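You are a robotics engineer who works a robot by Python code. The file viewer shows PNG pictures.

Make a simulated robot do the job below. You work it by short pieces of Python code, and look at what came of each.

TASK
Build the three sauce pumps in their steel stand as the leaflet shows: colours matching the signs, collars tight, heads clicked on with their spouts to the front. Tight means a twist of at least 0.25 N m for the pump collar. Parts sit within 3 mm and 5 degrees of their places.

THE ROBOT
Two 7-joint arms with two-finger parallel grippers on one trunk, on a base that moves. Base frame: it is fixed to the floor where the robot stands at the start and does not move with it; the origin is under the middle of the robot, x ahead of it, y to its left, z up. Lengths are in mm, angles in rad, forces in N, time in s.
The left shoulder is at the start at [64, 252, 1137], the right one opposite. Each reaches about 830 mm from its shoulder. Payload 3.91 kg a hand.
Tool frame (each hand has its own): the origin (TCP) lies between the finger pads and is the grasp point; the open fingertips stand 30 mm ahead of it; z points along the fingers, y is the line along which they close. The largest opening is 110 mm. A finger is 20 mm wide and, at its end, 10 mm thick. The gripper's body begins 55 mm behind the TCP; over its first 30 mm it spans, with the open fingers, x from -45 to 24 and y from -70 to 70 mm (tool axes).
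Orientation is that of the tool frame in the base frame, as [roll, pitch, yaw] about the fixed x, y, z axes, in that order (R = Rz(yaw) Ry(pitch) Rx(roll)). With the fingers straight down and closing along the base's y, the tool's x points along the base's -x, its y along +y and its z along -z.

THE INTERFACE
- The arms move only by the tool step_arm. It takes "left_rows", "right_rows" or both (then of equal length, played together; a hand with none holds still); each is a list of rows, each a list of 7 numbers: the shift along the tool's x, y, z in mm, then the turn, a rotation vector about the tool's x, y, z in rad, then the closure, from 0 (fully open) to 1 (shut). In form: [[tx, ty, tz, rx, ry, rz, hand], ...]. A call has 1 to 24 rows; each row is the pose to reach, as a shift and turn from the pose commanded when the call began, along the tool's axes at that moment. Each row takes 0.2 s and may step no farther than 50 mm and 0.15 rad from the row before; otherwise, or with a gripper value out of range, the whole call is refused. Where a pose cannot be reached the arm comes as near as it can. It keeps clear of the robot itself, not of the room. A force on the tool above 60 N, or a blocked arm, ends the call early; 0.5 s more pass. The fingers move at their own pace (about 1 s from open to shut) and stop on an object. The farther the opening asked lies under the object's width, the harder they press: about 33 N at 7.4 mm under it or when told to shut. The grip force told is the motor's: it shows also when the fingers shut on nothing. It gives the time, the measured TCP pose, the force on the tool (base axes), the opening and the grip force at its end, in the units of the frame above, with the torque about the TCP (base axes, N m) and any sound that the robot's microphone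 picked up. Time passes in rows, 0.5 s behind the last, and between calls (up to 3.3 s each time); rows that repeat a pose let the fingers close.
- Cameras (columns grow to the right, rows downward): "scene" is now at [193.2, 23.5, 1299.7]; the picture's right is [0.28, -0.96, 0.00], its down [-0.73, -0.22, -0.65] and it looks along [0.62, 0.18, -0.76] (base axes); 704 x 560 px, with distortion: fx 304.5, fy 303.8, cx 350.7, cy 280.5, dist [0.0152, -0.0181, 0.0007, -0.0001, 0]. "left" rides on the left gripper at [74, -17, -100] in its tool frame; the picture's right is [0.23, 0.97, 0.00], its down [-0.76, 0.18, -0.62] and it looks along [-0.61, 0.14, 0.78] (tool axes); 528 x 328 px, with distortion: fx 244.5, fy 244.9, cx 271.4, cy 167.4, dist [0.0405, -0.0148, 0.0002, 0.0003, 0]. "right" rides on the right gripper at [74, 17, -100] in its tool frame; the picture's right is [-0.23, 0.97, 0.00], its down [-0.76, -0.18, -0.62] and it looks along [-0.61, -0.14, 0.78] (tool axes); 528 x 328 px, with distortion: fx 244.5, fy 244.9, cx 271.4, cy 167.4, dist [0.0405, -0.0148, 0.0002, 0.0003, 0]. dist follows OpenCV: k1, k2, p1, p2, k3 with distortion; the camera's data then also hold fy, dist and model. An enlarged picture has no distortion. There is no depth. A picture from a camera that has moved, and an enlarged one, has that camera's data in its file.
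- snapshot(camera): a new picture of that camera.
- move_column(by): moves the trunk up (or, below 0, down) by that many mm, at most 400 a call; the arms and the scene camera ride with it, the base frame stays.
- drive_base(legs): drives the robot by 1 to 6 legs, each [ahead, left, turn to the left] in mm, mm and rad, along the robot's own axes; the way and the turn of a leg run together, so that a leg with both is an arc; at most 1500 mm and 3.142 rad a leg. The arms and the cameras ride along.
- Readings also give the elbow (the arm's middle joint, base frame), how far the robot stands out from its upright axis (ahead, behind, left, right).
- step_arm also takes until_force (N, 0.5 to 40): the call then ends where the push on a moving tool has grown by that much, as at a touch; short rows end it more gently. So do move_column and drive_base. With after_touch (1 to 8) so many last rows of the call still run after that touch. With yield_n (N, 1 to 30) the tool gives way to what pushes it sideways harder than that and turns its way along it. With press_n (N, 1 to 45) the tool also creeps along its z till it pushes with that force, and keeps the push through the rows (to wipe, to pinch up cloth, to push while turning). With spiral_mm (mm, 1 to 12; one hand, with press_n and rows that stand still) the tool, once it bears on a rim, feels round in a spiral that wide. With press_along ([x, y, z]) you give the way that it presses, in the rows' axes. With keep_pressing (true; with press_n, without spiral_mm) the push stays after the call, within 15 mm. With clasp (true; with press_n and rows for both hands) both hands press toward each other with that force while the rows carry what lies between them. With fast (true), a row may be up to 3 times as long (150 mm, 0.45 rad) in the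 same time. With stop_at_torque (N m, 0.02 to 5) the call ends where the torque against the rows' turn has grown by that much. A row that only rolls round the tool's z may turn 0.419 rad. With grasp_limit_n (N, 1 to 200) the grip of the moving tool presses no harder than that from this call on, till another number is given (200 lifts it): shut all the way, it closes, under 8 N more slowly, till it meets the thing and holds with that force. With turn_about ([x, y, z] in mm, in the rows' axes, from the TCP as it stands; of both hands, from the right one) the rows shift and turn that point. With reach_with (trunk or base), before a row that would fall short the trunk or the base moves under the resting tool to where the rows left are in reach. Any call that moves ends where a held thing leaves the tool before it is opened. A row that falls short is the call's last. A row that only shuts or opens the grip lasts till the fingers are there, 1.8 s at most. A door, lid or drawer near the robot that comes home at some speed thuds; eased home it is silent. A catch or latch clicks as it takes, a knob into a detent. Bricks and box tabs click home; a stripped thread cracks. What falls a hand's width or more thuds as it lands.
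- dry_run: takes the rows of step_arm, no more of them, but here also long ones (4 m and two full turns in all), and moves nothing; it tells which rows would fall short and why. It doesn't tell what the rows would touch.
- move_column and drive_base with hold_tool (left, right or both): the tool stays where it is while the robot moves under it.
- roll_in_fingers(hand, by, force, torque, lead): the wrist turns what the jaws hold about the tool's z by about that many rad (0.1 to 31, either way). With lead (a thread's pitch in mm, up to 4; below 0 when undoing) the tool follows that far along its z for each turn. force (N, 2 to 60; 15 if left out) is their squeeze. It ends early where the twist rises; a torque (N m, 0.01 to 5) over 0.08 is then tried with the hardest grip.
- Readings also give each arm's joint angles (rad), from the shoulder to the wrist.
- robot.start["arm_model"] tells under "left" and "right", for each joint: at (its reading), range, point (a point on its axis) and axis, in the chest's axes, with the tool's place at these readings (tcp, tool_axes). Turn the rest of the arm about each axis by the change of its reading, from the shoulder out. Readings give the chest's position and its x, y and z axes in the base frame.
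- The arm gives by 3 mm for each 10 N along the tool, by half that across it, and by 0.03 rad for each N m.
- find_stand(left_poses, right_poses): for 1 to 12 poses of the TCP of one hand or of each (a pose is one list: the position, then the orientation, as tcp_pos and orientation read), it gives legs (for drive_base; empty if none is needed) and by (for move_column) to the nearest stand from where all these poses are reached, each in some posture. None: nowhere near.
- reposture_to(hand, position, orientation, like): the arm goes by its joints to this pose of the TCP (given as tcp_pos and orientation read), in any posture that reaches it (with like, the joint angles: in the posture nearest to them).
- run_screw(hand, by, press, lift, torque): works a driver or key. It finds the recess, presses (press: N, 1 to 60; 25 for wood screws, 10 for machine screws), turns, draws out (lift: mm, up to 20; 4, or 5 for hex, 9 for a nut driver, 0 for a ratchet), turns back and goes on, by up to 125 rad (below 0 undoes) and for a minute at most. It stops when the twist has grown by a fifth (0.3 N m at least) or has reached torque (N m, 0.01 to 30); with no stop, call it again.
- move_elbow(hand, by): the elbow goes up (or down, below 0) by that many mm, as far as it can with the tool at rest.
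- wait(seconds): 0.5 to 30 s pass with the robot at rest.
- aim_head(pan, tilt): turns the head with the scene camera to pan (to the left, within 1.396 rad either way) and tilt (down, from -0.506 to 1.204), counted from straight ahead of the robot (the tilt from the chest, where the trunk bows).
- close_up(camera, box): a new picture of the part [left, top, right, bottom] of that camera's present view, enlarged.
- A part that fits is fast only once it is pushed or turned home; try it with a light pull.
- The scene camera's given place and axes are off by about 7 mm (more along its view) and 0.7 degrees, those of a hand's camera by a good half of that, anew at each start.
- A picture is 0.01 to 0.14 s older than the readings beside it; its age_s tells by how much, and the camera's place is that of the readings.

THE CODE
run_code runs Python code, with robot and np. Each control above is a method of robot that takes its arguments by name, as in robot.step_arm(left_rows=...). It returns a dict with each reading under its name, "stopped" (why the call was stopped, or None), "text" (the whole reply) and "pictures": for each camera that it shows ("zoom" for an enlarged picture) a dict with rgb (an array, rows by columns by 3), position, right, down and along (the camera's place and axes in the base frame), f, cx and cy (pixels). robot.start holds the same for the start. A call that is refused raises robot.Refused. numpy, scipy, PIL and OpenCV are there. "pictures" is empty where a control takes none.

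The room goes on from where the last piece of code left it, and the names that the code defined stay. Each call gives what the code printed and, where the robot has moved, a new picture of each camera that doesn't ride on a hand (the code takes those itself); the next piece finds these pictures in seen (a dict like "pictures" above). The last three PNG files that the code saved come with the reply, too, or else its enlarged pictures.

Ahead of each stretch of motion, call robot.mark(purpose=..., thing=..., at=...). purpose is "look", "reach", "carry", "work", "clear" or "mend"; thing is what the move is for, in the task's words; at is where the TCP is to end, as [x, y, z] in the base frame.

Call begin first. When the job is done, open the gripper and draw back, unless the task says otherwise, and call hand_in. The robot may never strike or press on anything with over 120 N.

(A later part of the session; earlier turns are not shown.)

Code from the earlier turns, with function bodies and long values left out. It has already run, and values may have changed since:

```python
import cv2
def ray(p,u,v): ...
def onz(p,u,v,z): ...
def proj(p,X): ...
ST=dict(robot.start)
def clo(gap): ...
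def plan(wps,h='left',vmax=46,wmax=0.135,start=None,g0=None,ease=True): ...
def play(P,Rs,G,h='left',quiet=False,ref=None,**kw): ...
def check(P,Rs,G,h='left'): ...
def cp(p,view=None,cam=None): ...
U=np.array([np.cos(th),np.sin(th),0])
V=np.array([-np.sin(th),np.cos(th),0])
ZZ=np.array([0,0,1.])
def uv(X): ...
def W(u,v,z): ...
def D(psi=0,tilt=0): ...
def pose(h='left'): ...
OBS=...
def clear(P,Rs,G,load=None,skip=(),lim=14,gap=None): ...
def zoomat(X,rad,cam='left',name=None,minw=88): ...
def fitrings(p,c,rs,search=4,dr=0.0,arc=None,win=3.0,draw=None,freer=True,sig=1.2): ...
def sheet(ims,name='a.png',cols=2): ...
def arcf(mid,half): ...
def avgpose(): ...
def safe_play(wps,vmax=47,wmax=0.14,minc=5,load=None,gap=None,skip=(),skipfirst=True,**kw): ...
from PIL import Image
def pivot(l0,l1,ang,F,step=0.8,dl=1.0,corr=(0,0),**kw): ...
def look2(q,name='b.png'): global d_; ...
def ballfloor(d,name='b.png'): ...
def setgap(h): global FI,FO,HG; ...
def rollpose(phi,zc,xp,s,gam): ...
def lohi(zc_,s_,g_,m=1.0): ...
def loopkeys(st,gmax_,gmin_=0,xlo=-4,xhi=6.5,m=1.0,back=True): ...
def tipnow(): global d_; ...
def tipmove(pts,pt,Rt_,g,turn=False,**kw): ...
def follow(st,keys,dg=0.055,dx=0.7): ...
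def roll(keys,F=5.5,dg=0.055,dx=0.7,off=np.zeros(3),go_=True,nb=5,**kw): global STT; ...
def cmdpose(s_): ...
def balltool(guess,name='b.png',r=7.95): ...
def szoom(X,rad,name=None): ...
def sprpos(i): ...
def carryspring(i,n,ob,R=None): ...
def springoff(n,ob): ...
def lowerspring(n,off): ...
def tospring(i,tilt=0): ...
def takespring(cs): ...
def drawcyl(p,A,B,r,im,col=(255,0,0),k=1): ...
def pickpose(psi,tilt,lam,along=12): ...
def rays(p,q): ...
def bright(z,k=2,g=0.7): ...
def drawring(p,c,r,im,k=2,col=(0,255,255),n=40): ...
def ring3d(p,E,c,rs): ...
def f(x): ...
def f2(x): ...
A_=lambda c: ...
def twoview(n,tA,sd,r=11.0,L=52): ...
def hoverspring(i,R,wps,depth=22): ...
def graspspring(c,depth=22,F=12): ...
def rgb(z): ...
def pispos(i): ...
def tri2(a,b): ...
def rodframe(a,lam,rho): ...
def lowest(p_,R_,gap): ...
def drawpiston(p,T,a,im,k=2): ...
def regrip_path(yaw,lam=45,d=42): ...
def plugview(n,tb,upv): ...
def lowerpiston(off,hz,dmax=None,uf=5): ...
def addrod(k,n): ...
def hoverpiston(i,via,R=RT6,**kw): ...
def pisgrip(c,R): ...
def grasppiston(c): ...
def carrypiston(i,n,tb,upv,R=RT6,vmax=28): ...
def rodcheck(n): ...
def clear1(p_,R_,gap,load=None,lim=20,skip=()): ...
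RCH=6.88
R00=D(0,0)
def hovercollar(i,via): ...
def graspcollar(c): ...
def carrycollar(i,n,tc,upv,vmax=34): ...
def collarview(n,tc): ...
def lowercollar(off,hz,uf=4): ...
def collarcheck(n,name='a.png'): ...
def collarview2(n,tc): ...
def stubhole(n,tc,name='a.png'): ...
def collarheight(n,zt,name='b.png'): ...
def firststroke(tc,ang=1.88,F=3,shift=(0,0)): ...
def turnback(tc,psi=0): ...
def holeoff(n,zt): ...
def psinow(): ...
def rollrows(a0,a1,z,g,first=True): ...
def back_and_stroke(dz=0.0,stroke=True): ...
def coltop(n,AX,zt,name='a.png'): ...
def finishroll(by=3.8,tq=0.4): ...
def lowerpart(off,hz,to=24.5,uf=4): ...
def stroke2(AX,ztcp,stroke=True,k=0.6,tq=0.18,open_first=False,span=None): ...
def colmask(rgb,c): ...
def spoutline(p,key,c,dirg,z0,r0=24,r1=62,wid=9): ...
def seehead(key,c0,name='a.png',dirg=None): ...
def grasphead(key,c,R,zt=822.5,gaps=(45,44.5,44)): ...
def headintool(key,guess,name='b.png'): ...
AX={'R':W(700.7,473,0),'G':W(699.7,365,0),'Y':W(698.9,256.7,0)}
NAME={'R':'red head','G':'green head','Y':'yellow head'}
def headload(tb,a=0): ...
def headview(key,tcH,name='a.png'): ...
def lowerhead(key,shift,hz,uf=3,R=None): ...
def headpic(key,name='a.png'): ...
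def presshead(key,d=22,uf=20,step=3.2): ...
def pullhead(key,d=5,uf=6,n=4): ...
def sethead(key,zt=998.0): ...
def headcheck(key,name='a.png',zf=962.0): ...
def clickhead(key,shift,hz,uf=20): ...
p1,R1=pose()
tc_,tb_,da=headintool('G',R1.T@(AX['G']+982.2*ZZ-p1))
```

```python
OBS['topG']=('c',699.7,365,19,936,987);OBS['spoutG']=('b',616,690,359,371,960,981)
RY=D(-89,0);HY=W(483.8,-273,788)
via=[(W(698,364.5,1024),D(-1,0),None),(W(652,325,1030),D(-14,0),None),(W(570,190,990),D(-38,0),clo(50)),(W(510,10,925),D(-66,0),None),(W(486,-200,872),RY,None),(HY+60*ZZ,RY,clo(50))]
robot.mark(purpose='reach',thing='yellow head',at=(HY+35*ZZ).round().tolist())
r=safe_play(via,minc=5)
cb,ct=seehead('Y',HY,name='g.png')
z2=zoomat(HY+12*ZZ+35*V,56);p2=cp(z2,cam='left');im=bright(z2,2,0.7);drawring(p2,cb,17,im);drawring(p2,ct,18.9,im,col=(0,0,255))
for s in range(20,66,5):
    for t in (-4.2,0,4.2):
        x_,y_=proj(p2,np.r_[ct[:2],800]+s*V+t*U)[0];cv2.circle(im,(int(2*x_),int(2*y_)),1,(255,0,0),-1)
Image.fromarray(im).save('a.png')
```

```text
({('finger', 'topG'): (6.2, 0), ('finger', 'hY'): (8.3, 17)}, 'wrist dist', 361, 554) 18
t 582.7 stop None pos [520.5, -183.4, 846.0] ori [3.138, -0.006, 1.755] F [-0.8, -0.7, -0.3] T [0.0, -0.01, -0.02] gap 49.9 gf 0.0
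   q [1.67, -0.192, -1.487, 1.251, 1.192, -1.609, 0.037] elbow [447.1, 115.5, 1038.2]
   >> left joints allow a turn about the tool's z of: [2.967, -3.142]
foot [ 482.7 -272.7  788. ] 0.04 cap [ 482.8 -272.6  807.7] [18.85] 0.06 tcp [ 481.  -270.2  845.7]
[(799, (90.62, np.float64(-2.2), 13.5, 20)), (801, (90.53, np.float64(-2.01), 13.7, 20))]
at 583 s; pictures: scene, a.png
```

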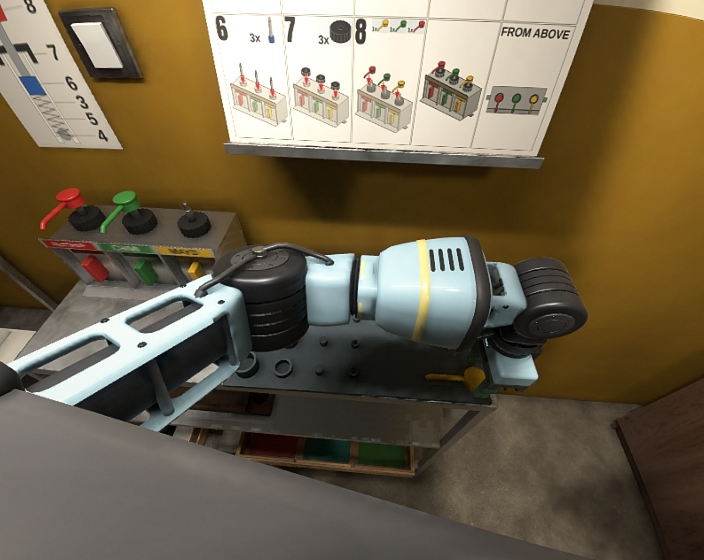

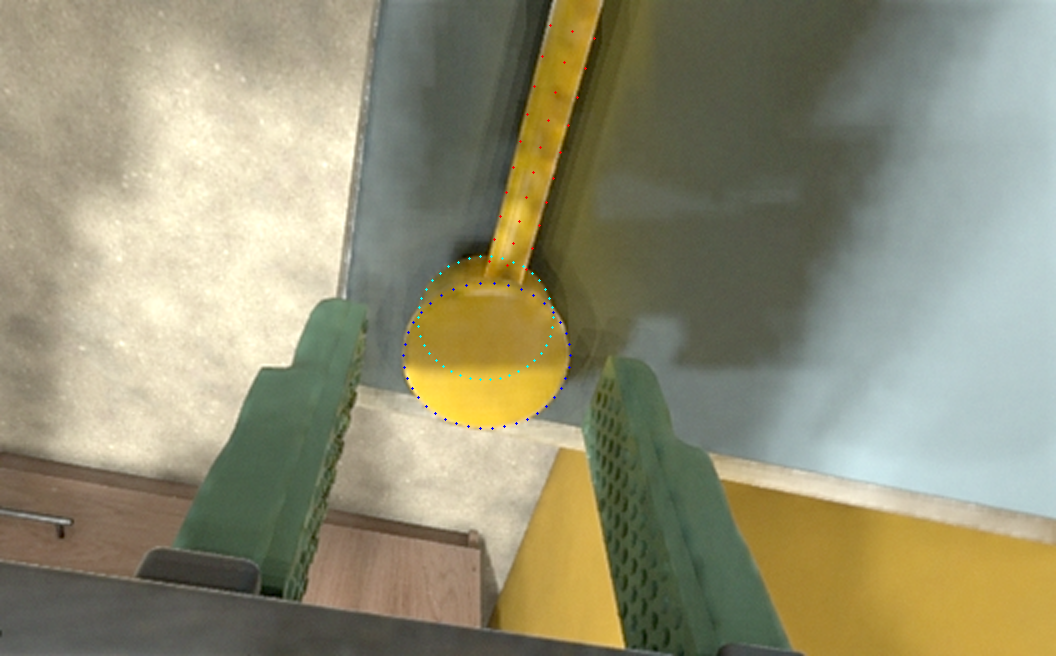

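```python
cY=(cb+ct)/2
r=grasphead('Y',cY,D(-89.4,0))
p1,R1=pose();tcH,tbH,da=headintool('Y',R1.T@(np.r_[p1[:2],807.7]-p1))
for k_ in ('hY','spY'): OBS.pop(k_,None)
p0,R0=pose();u_,v_,z_=uv(p0)
tg=AX['Y']+(976+8)*ZZ-R00@tbH;ut,vt,zt=uv(tg)
wps=[(W(u_,v_+2,z_+26),None,None),(W(497,v_+75,z_+50),D(-82,0),None),(W(540,20,905),D(-42,0),None),(W(585,175,985),D(-12,0),None),(W(ut-55,vt-14,zt+7),R00,None),(W(ut-8,vt-1,zt+5),None,None),(tg,None,None)]
P,Rs,G=plan(wps,vmax=35);cl=clear(P,Rs,G,load=headload(tbH),gap=37,lim=25,skip=('mat','table'));ck=check(P,Rs,G);print(len(P),cl,ck)
```

```text
t 584.6 stop None pos [521.1, -186.1, 822.2] ori [3.137, 0.003, 1.755] F [0.2, -0.6, -0.1] T [0.0, 0.02, 0.0] gap 36.4 gf 33.0
   q [1.651, -0.199, -1.525, 1.215, 1.183, -1.55, 0.023] elbow [442.6, 110.7, 1028.0]
   >> left joints allow a turn about the tool's z of: [2.967, -3.142]
cap in tool [ 0.27  0.07 14.5 ] 0.07 foot in tool [ 1.80e-01 -1.00e-02  3.42e+01] 0.06 spout - tool x 0.1 (90.8, np.float64(-2.36), 13.4, 20)
21 ({('load', 'rod0'): (7.0, 20), ('finger', 'rod0'): (16.2, 20), ('wrist', 'switch'): (18.1, 20)}, 'wrist dist', 387, 551) every row is in reach
at 585 s; pictures: scene, b.png
```

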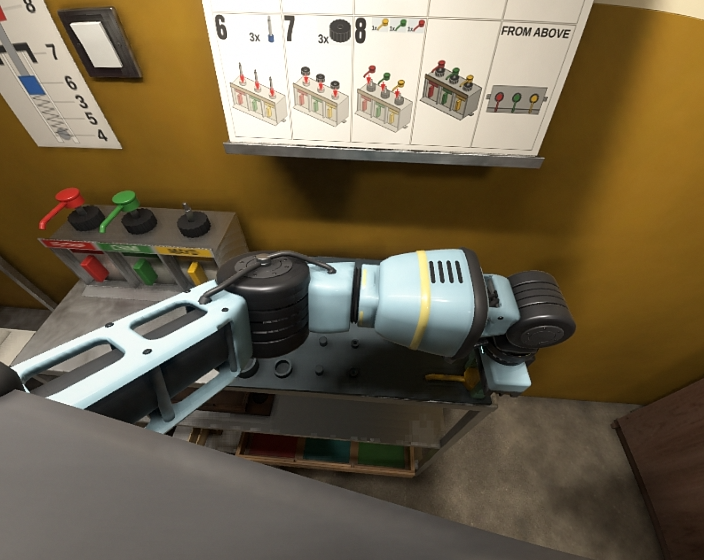

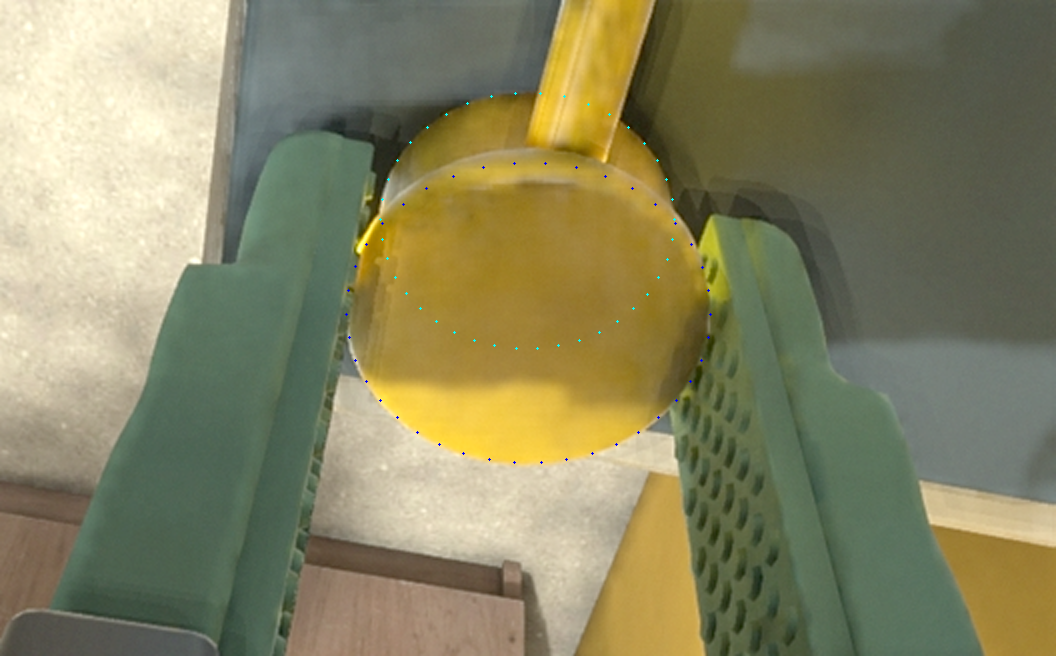

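```python
robot.mark(purpose='carry',thing='yellow head',at=tg.round().tolist())
r=play(P,Rs,G);assert not r['stopped']
foot,h_,hs,ss,fs,n_,d_,da=headview('Y',tcH)
```

```text
t 589.3 stop None pos [644.2, 373.1, 1015.1] ori [-3.136, -0.001, -2.966] F [0.1, -0.3, 0.4] T [0.0, -0.02, 0.0] gap 36.4 gf 32.5
   q [1.836, 0.941, -1.08, 1.393, 1.398, -1.874, 0.574] elbow [362.5, 464.0, 1116.6]
   >> left joints allow a turn about the tool's z of: [3.491, -2.443]
cap in tool [ 0.17  0.16 14.5 ] 0.12 foot in tool [ 0.21 -0.06 34.2 ] 0.03 spout - tool x -0.4 (179.74, np.float64(0.32), 8.5, 20)
hand: foot - collar hole [ 0.3 -0.8 45. ] 0.05 foot z 981.0 lean [ 0.06 -0.29] psi 0.1
scene: hole [698.6 257.3 936. ] shoulder [698.8 256.2 961.7] foot [698.2 256.2 981. ] [0.09 0.1  0.12] | across view: foot-hole -0.64 shoulder-hole -1.03 along -1.04 -0.55 n [-0.6  0.8  0. ]
at 589 s; pictures: scene, c.png, a.png
```

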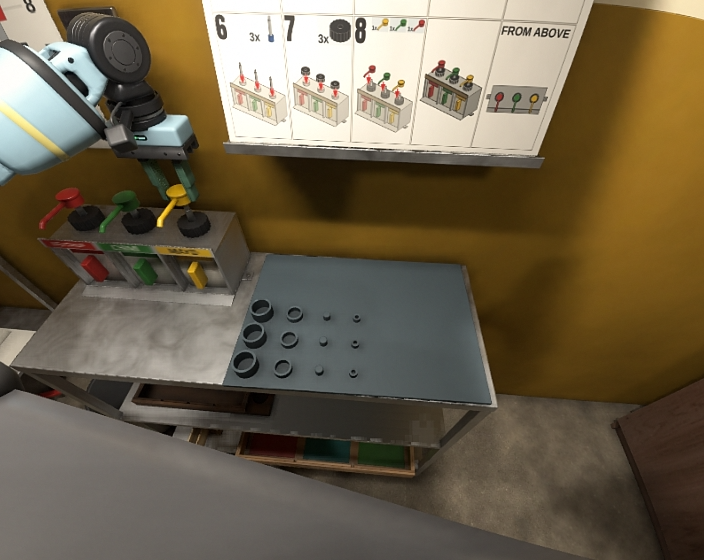

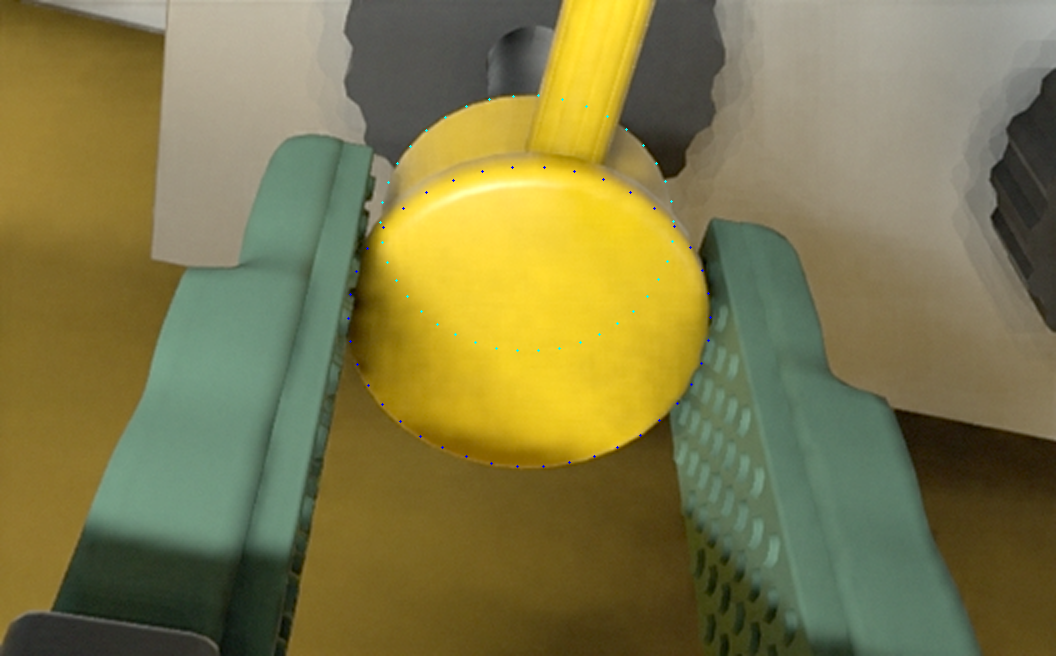

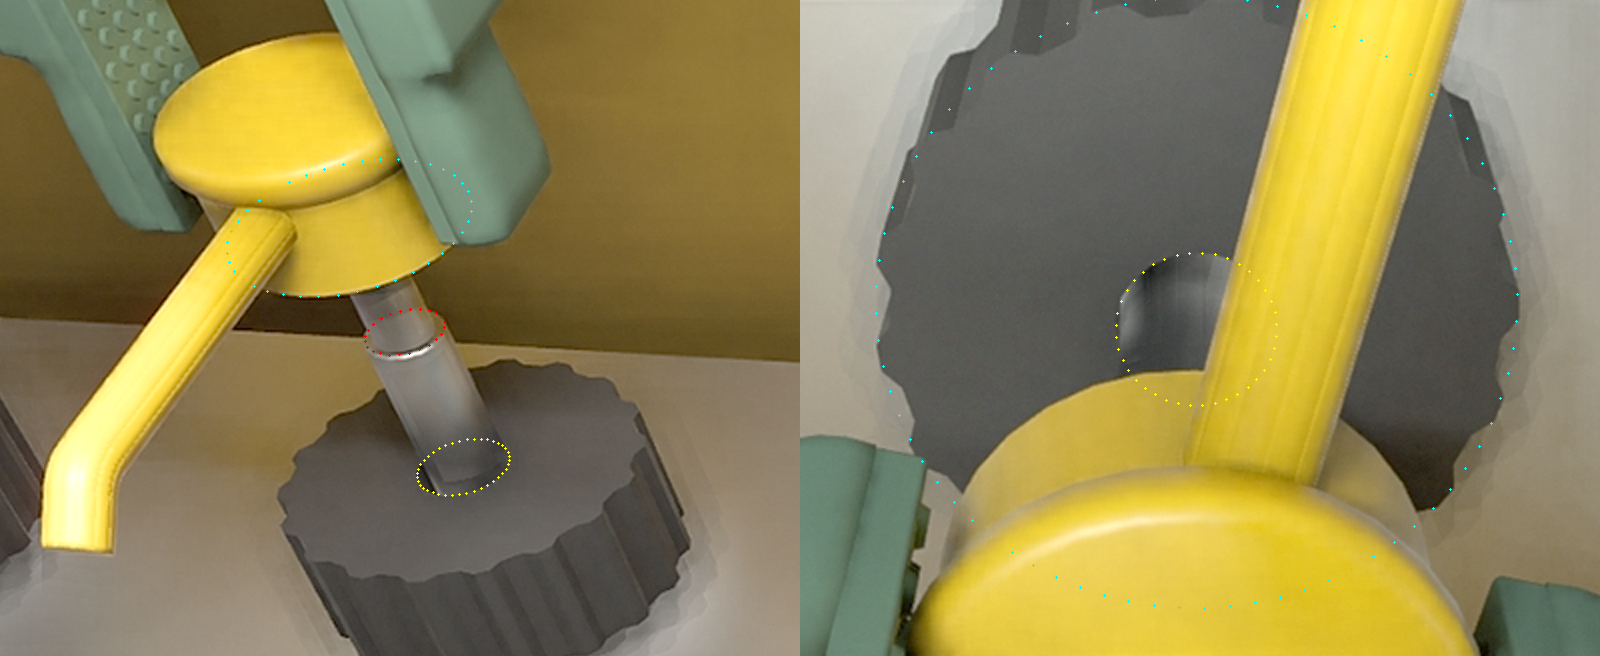

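```python
r=clickhead('Y',W(0.2,0.1,0),6.0)
headpic('Y')
```

```text
t 592.0 stop stopped in row 11 (left hand): the force on the tool changed by as much as was asked; the commanded pose now lies on the row's line, as far along as the tool got pos [645.3, 373.7, 996.1] ori [-3.138, -0.001, -2.967] F [-0.5, 0.5, 2.5] T [0.06, 0.01, 0.0] gap 36.4 gf 32.6
   q [1.794, 0.942, -1.079, 1.395, 1.381, -1.841, 0.569] elbow [361.2, 461.2, 1109.2]
   >> left joints allow a turn about the tool's z of: [3.491, -2.443] | heard: snap | stopped in row 11 (left hand): the force on the tool changed by as much as was asked; the commanded pose now lies on the row's line, as far along as the tool got
11 rows; foot now -13.3 from the stub top; tcp [700.6 256.  995.9]
at 592 s; pictures: scene, a.png
```

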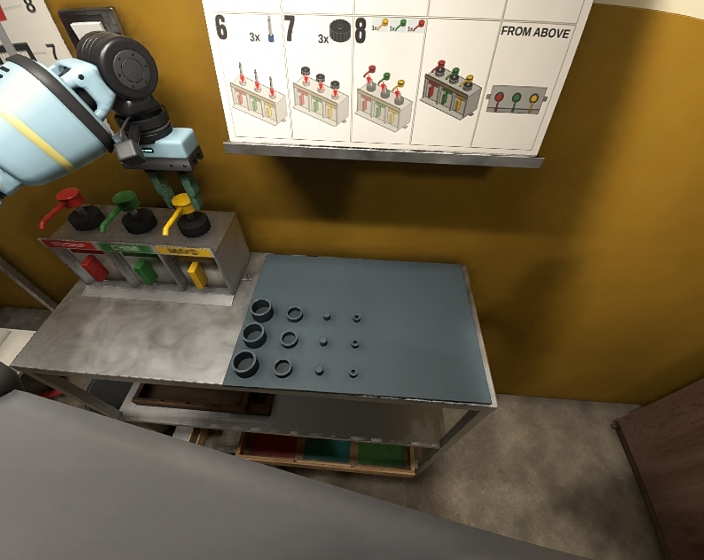

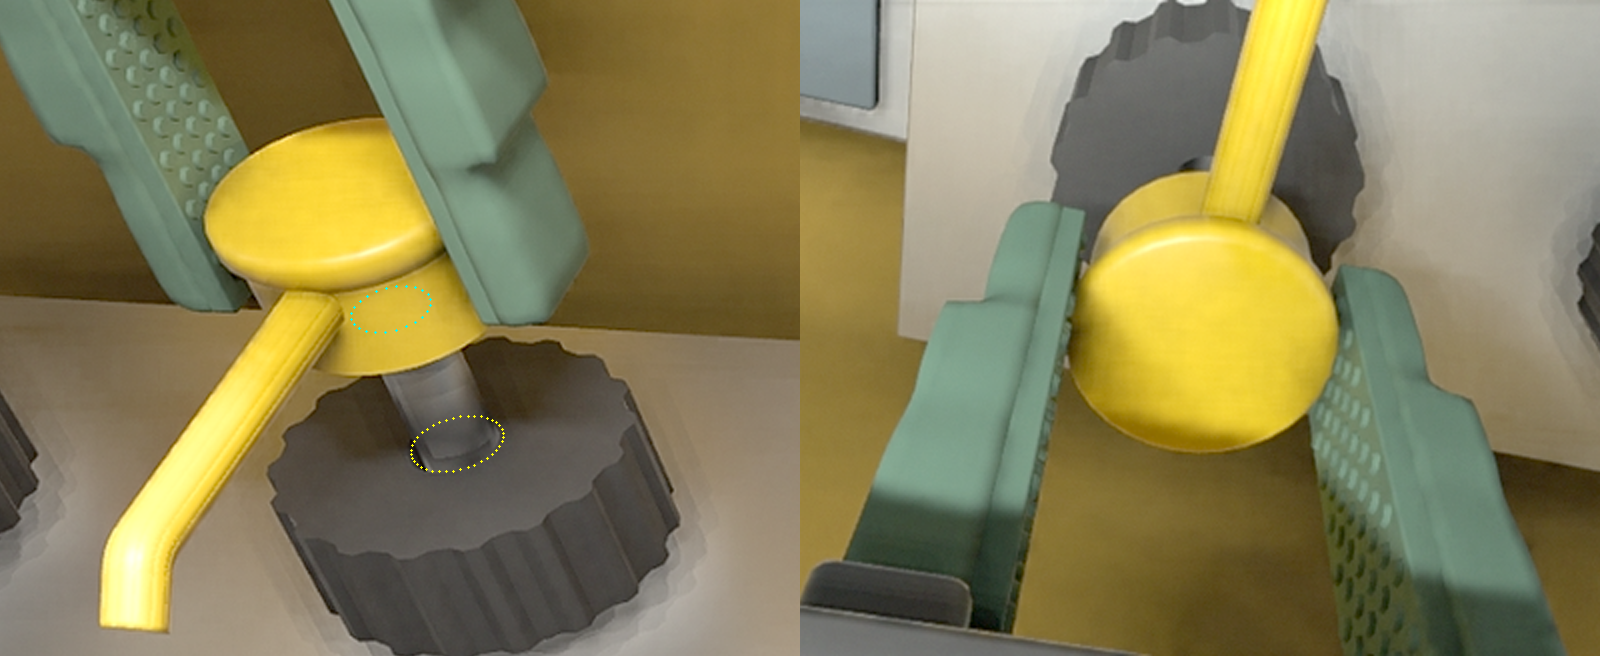

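```python
r=pullhead('Y',d=12.5,uf=6.5,n=4)
headpic('Y')
```

```text
t 593.2 stop None pos [645.3, 373.6, 1007.2] ori [-3.136, -0.001, -2.967] F [0.8, -0.1, -0.3] T [0.01, 0.02, 0.0] gap 36.4 gf 32.9
   q [1.813, 0.939, -1.07, 1.391, 1.388, -1.866, 0.569] elbow [362.8, 462.4, 1112.2]
   >> left joints allow a turn about the tool's z of: [3.491, -2.443]
tcp [ 700.6  256.5 1007.5] rose 11.6
at 593 s; pictures: scene, a.png
```

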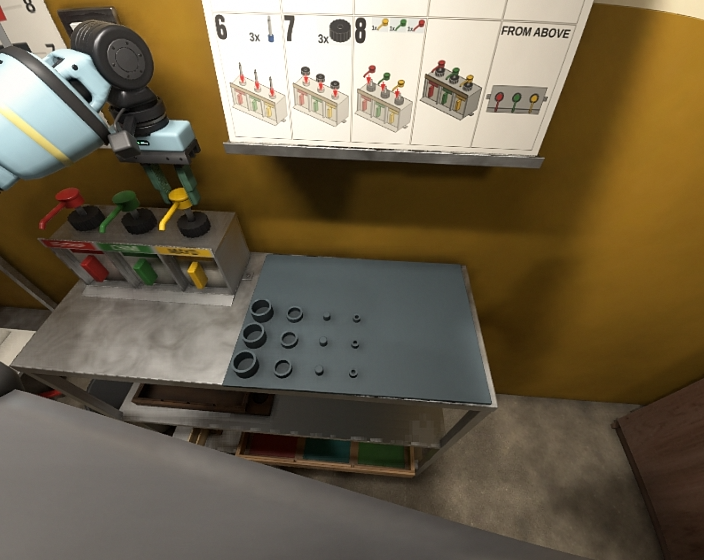

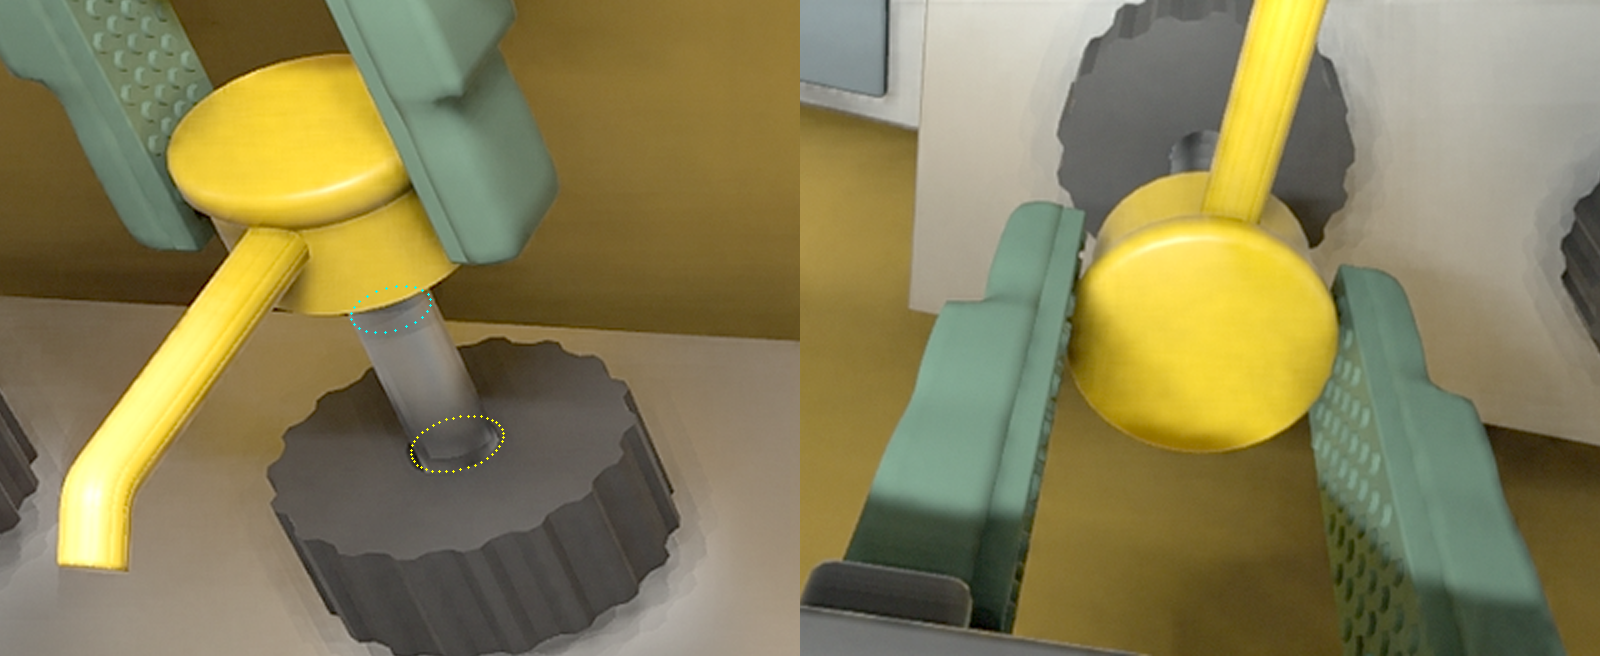

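```python
r=sethead('Y',zt=996.6)
headcheck('Y')
p1,R1=pose();tc_,tb_,da=headintool('Y',R1.T@(AX['Y']+982.2*ZZ-p1));print('spout off the front by',round(da+psinow(),2),'foot',uv(p1+R1@tb_))
```

```text
t 594.3 stop None pos [644.8, 374.3, 997.2] ori [-3.136, -0.001, -2.967] F [-0.2, 0.2, 0.3] T [0.01, 0.03, 0.0] gap 52.8 gf 0.1
   q [1.789, 0.944, -1.072, 1.401, 1.381, -1.843, 0.571] elbow [360.5, 460.3, 1107.1]
   >> left joints allow a turn about the tool's z of: [3.491, -2.443]
tcp [700.1 256.9 996.7]
scene foot [697.4 255.8 962. ] hole [698.7 257.1 936. ]
cap in tool [ 1.13 -0.38 14.05] 0.05 foot in tool [ 1.3  -0.36 33.75] 0.05 spout - tool x -0.36 (179.73, np.float64(0.12), 8.2, 20)
spout off the front by -0.27 foot [699.2 256.  962.5]
at 594 s; pictures: scene, a.png, b.png
```

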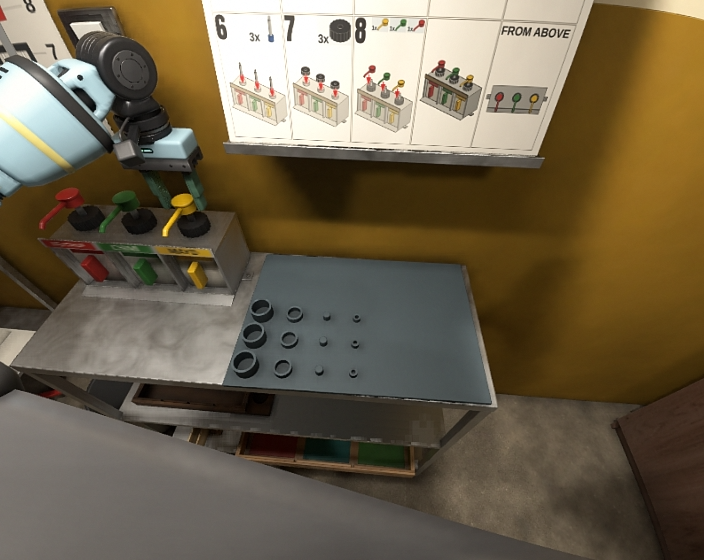

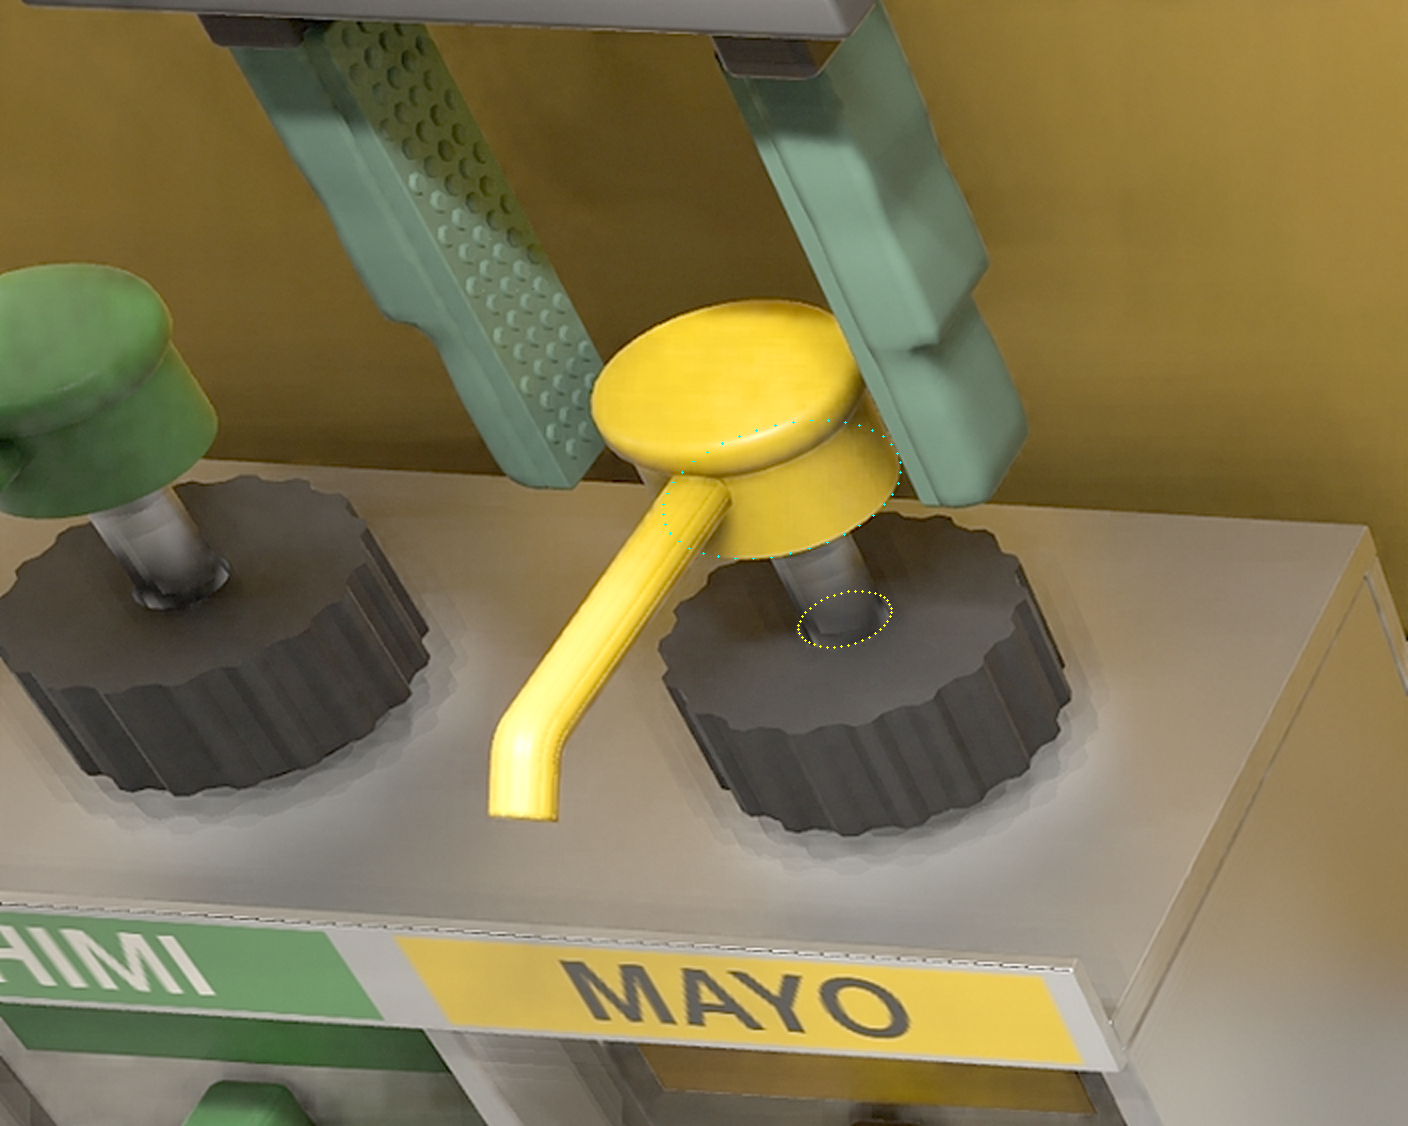

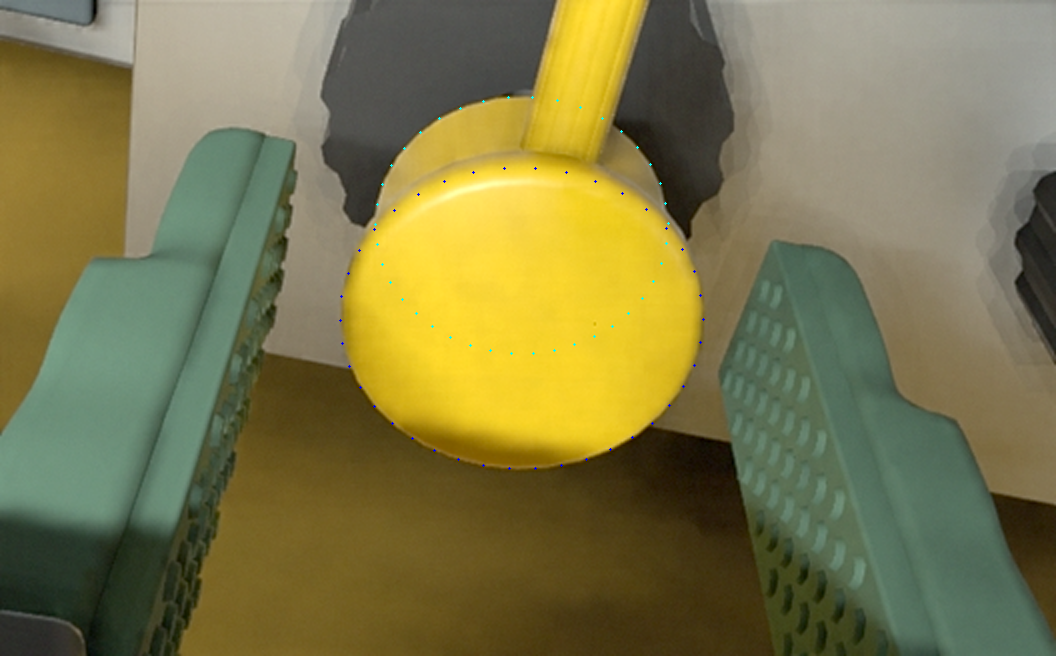

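```python
OBS['topY']=('c',698.9,256.7,19,936,987);OBS['spoutY']=('b',616,690,251,263,960,981)
end=W(520,450,1075)
robot.mark(purpose='clear',thing='sauce pumps',at=end.round().tolist())
r=safe_play([(W(697,257,1026),R00,clo(60)),(W(640,285,1058),R00,clo(85)),(end,R00,0.0)],minc=5)
zs,ps=szoom(W(670,365,890),150);Image.fromarray(bright(zs,2,0.7)).save('a.png')
```

```text
({('finger', 'topY'): (10.0, 0)}, 'wrist dist', 442, 528) 8
t 596.5 stop None pos [434.7, 533.4, 1074.6] ori [-3.14, -0.007, -2.968] F [-1.2, 0.0, -0.2] T [0.0, 0.03, -0.03] gap 107.9 gf 0.0
   q [1.852, 1.653, -1.033, 1.763, 1.662, -1.927, 0.302] elbow [147.8, 541.2, 1159.8]
   >> left joints allow a turn about the tool's z of: [3.316, -2.618]
at 597 s; pictures: scene, a.png
```

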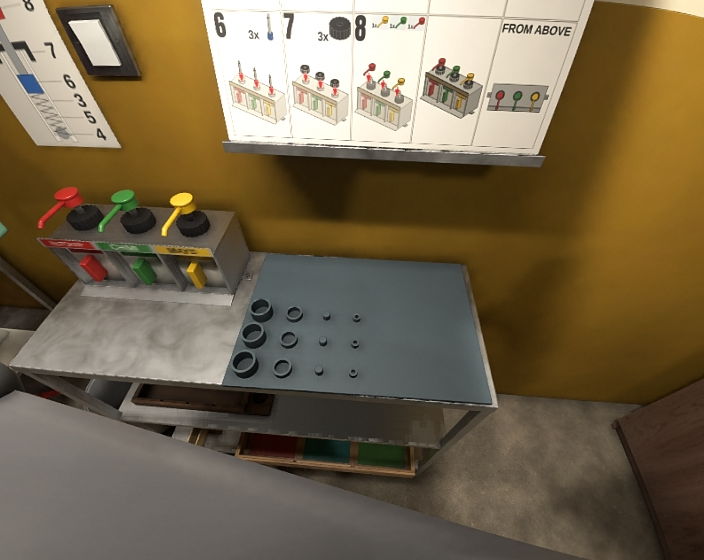

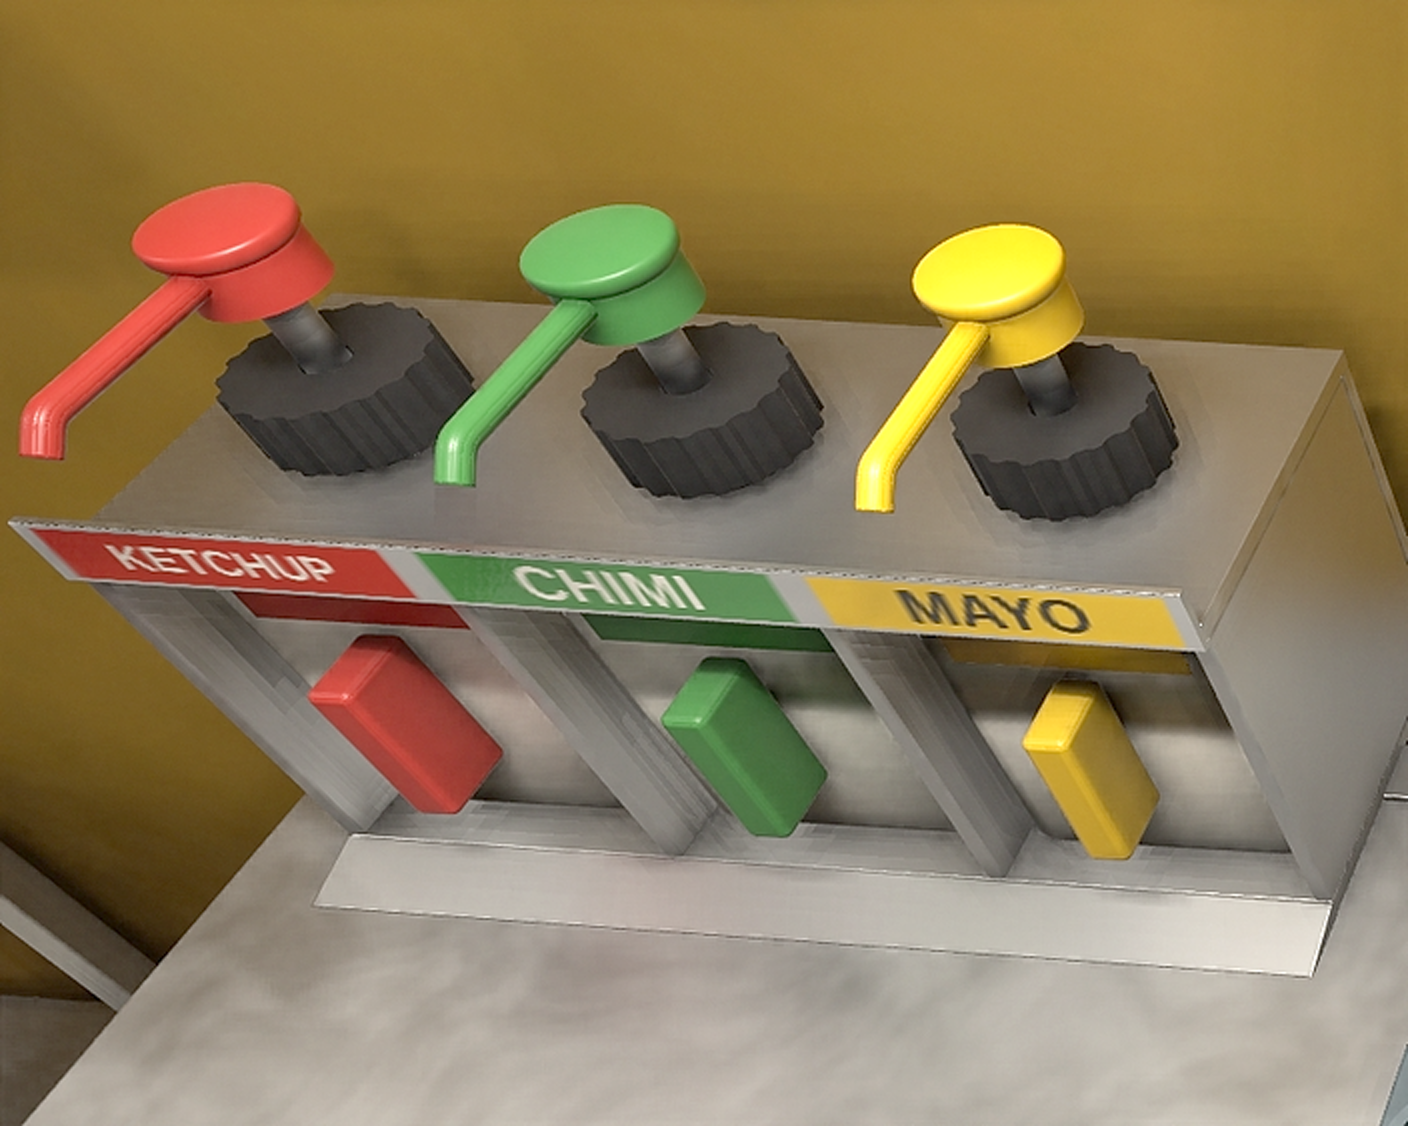

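```python
a=onz(ps,12/2,519/2,929);b=onz(ps,1181/2,592/2,929);d=a-b;print('sign edge',uv(a),uv(b),'stand turned by',round(np.degrees(np.arctan2(-(d@U),d@V)),2))
for key,tip,hd,hb in (('R',(42,457),(326,700),(440,812)),('G',(455,484),(683,724),(772,835)),('Y',(874,510),(1046,748),(1112,857))):
    A_=AX[key];z_,p_=szoom(A_+965*ZZ,45);az=np.degrees(np.arctan2((p_['position']-A_)@V,(p_['position']-A_)@U))
    fs,_,_,_=fitrings(p_,A_+961.7*ZZ,[17.],search=4,freer=False,arc=[arcf(az+15,58)],win=2);hs,_,_,_=fitrings(p_,A_+936*ZZ,[RCH],search=2.5,freer=False,arc=[arcf(az,105)],win=2)
    o,dd=ray(ps,tip[0]/2,tip[1]/2);dh=dd*[1,1,0];oc=(o-fs)*[1,1,0];Lr=77.
    t=(-oc@dh-np.sqrt((oc@dh)**2-(dh@dh)*(oc@oc-Lr**2)))/(dh@dh);T=onz(ps,tip[0]/2,tip[1]/2,963.5)
    print(key,'collar',uv(hs),'head foot',uv(fs),'spout tip',uv(T),'angle',round(np.degrees(np.arctan2(-(T-fs)@V,-(T-fs)@U)),1),'| handle top front',uv(onz(ps,hd[0]/2,hd[1]/2,870)))
z=robot.snapshot(camera='left')['pictures']['left'];Image.fromarray(bright(z,2,0.8)).save('b.png')
print(ST['right_finger_gap'],ST['right_tcp_pos'],ST['right_force'])
```

```text
sign edge [634.8 523.5 929. ] [632.8 197.6 929. ] stand turned by -0.36
R collar [700.  473.2 936. ] head foot [699.5 472.8 961.7] spout tip [623.4 478.2 963.5] angle -4.1 | handle top front [626.8 470.3 870. ]
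G collar [699.2 365.1 936. ] head foot [698.3 364.2 961.7] spout tip [622.1 368.2 963.5] angle -3.1 | handle top front [626.  362.6 870. ]
Y collar [698.6 257.2 936. ] head foot [697.6 256.3 961.7] spout tip [621.2 259.3 963.5] angle -2.3 | handle top front [625.4 255.  870. ]
110.2 [373.4, -475.1, 988.8] [-0.4, 0.0, 0.5]
at 597 s; pictures: b.png
```

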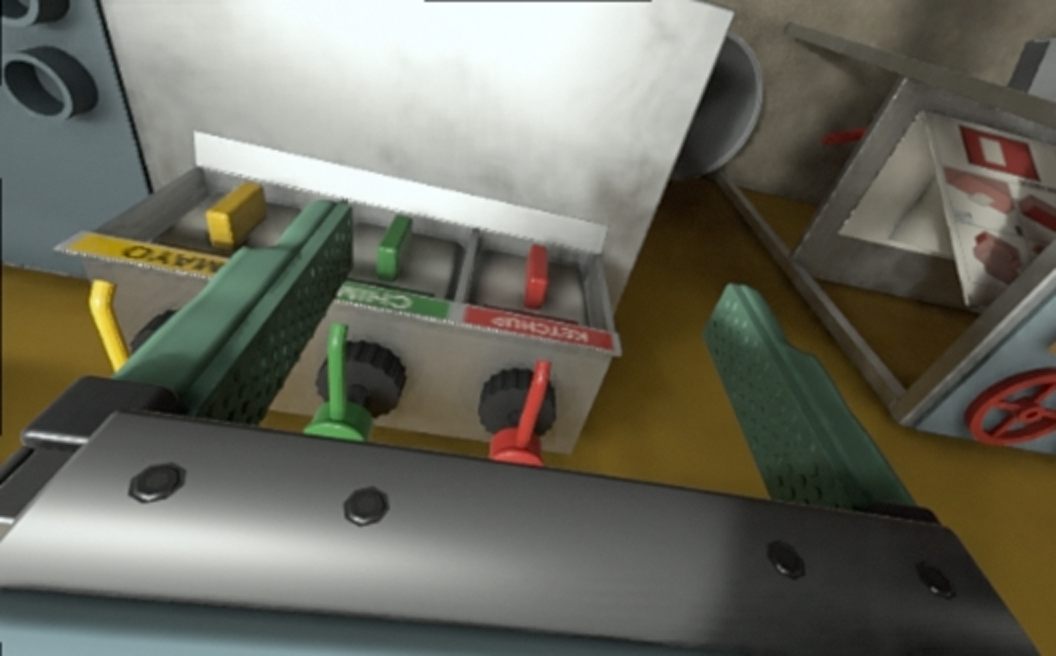

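```python
ims=[];ZT={}
for key in 'RGY':
    z_=zoomat(AX[key]-78*U+968*ZZ,18);ZT[key]=cp(z_,cam='left');ims.append(z_['rgb'])
    q=proj(ZT[key],np.array([AX[key]-s*U+974*ZZ for s in (30,40,50,60,68)]));im=ims[-1]=ims[-1].copy()
    for x_,y_ in q: cv2.circle(im,(int(round(x_)),int(round(y_))),2,(0,0,255),-1)
    print(key,[spoutline(ZT[key],key,AX[key],-U,z0,r0=42,r1=62) for z0 in (974.5,)])
sheet(ims,name='a.png',cols=2)
```

```text
R [(179.29, np.float64(-0.45), 8.3, 19)]
G [(179.77, np.float64(-0.09), 8.2, 15)]
Y [(179.37, np.float64(2.28), 14.7, 10)]
at 597 s; pictures: a.png
```

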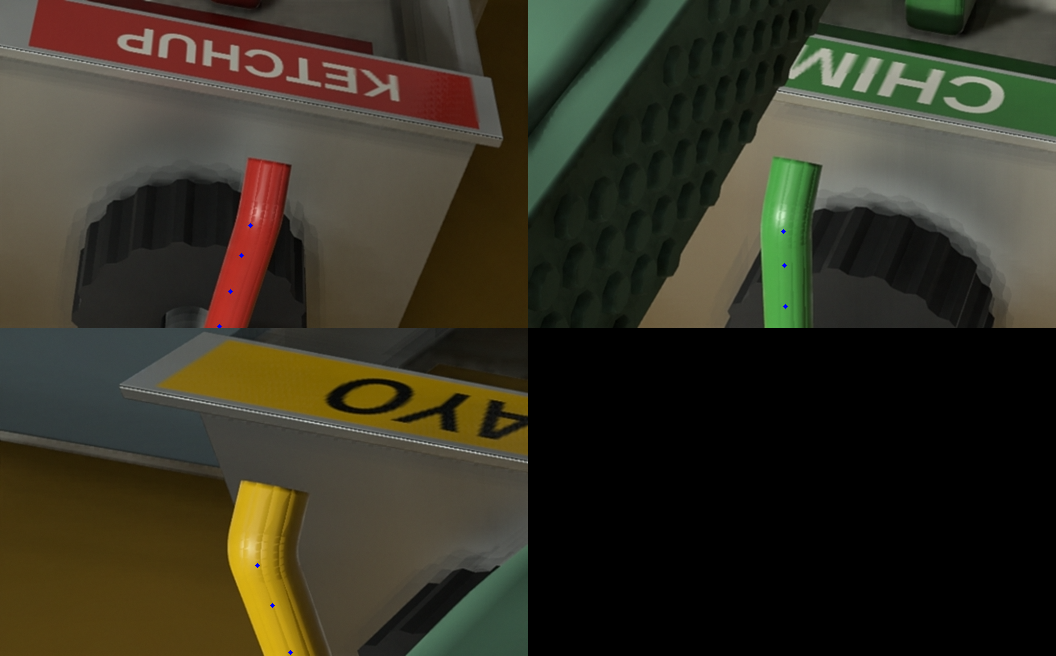

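```python
for key,ts,thh in (('R',(42,457),(269,160)),('G',(455,484),(798-528,161)),('Y',(874,510),(274,487-328))):
    A=np.zeros((3,3));b=np.zeros(3)
    for o,d in (ray(ps,ts[0]/2,ts[1]/2),ray(ZT[key],*thh)):
        d=d/np.linalg.norm(d);M=np.eye(3)-np.outer(d,d);A+=M;b+=M@o
    T=np.linalg.solve(A,b);e=T-AX[key];print(key,uv(T),'off the stand front by',round(np.degrees(np.arctan2(-e@V,-e@U))+0.4,1),'deg')
```

```text
R [621.7 474.3 966.4] off the stand front by -0.5 deg
G [620.8 365.6 966.1] off the stand front by -0.1 deg
Y [619.9 257.4 966. ] off the stand front by -0.1 deg
at 597 s; pictures: none, as the robot has not moved
```

Request:
hand_in()

```text
Handed in.
```

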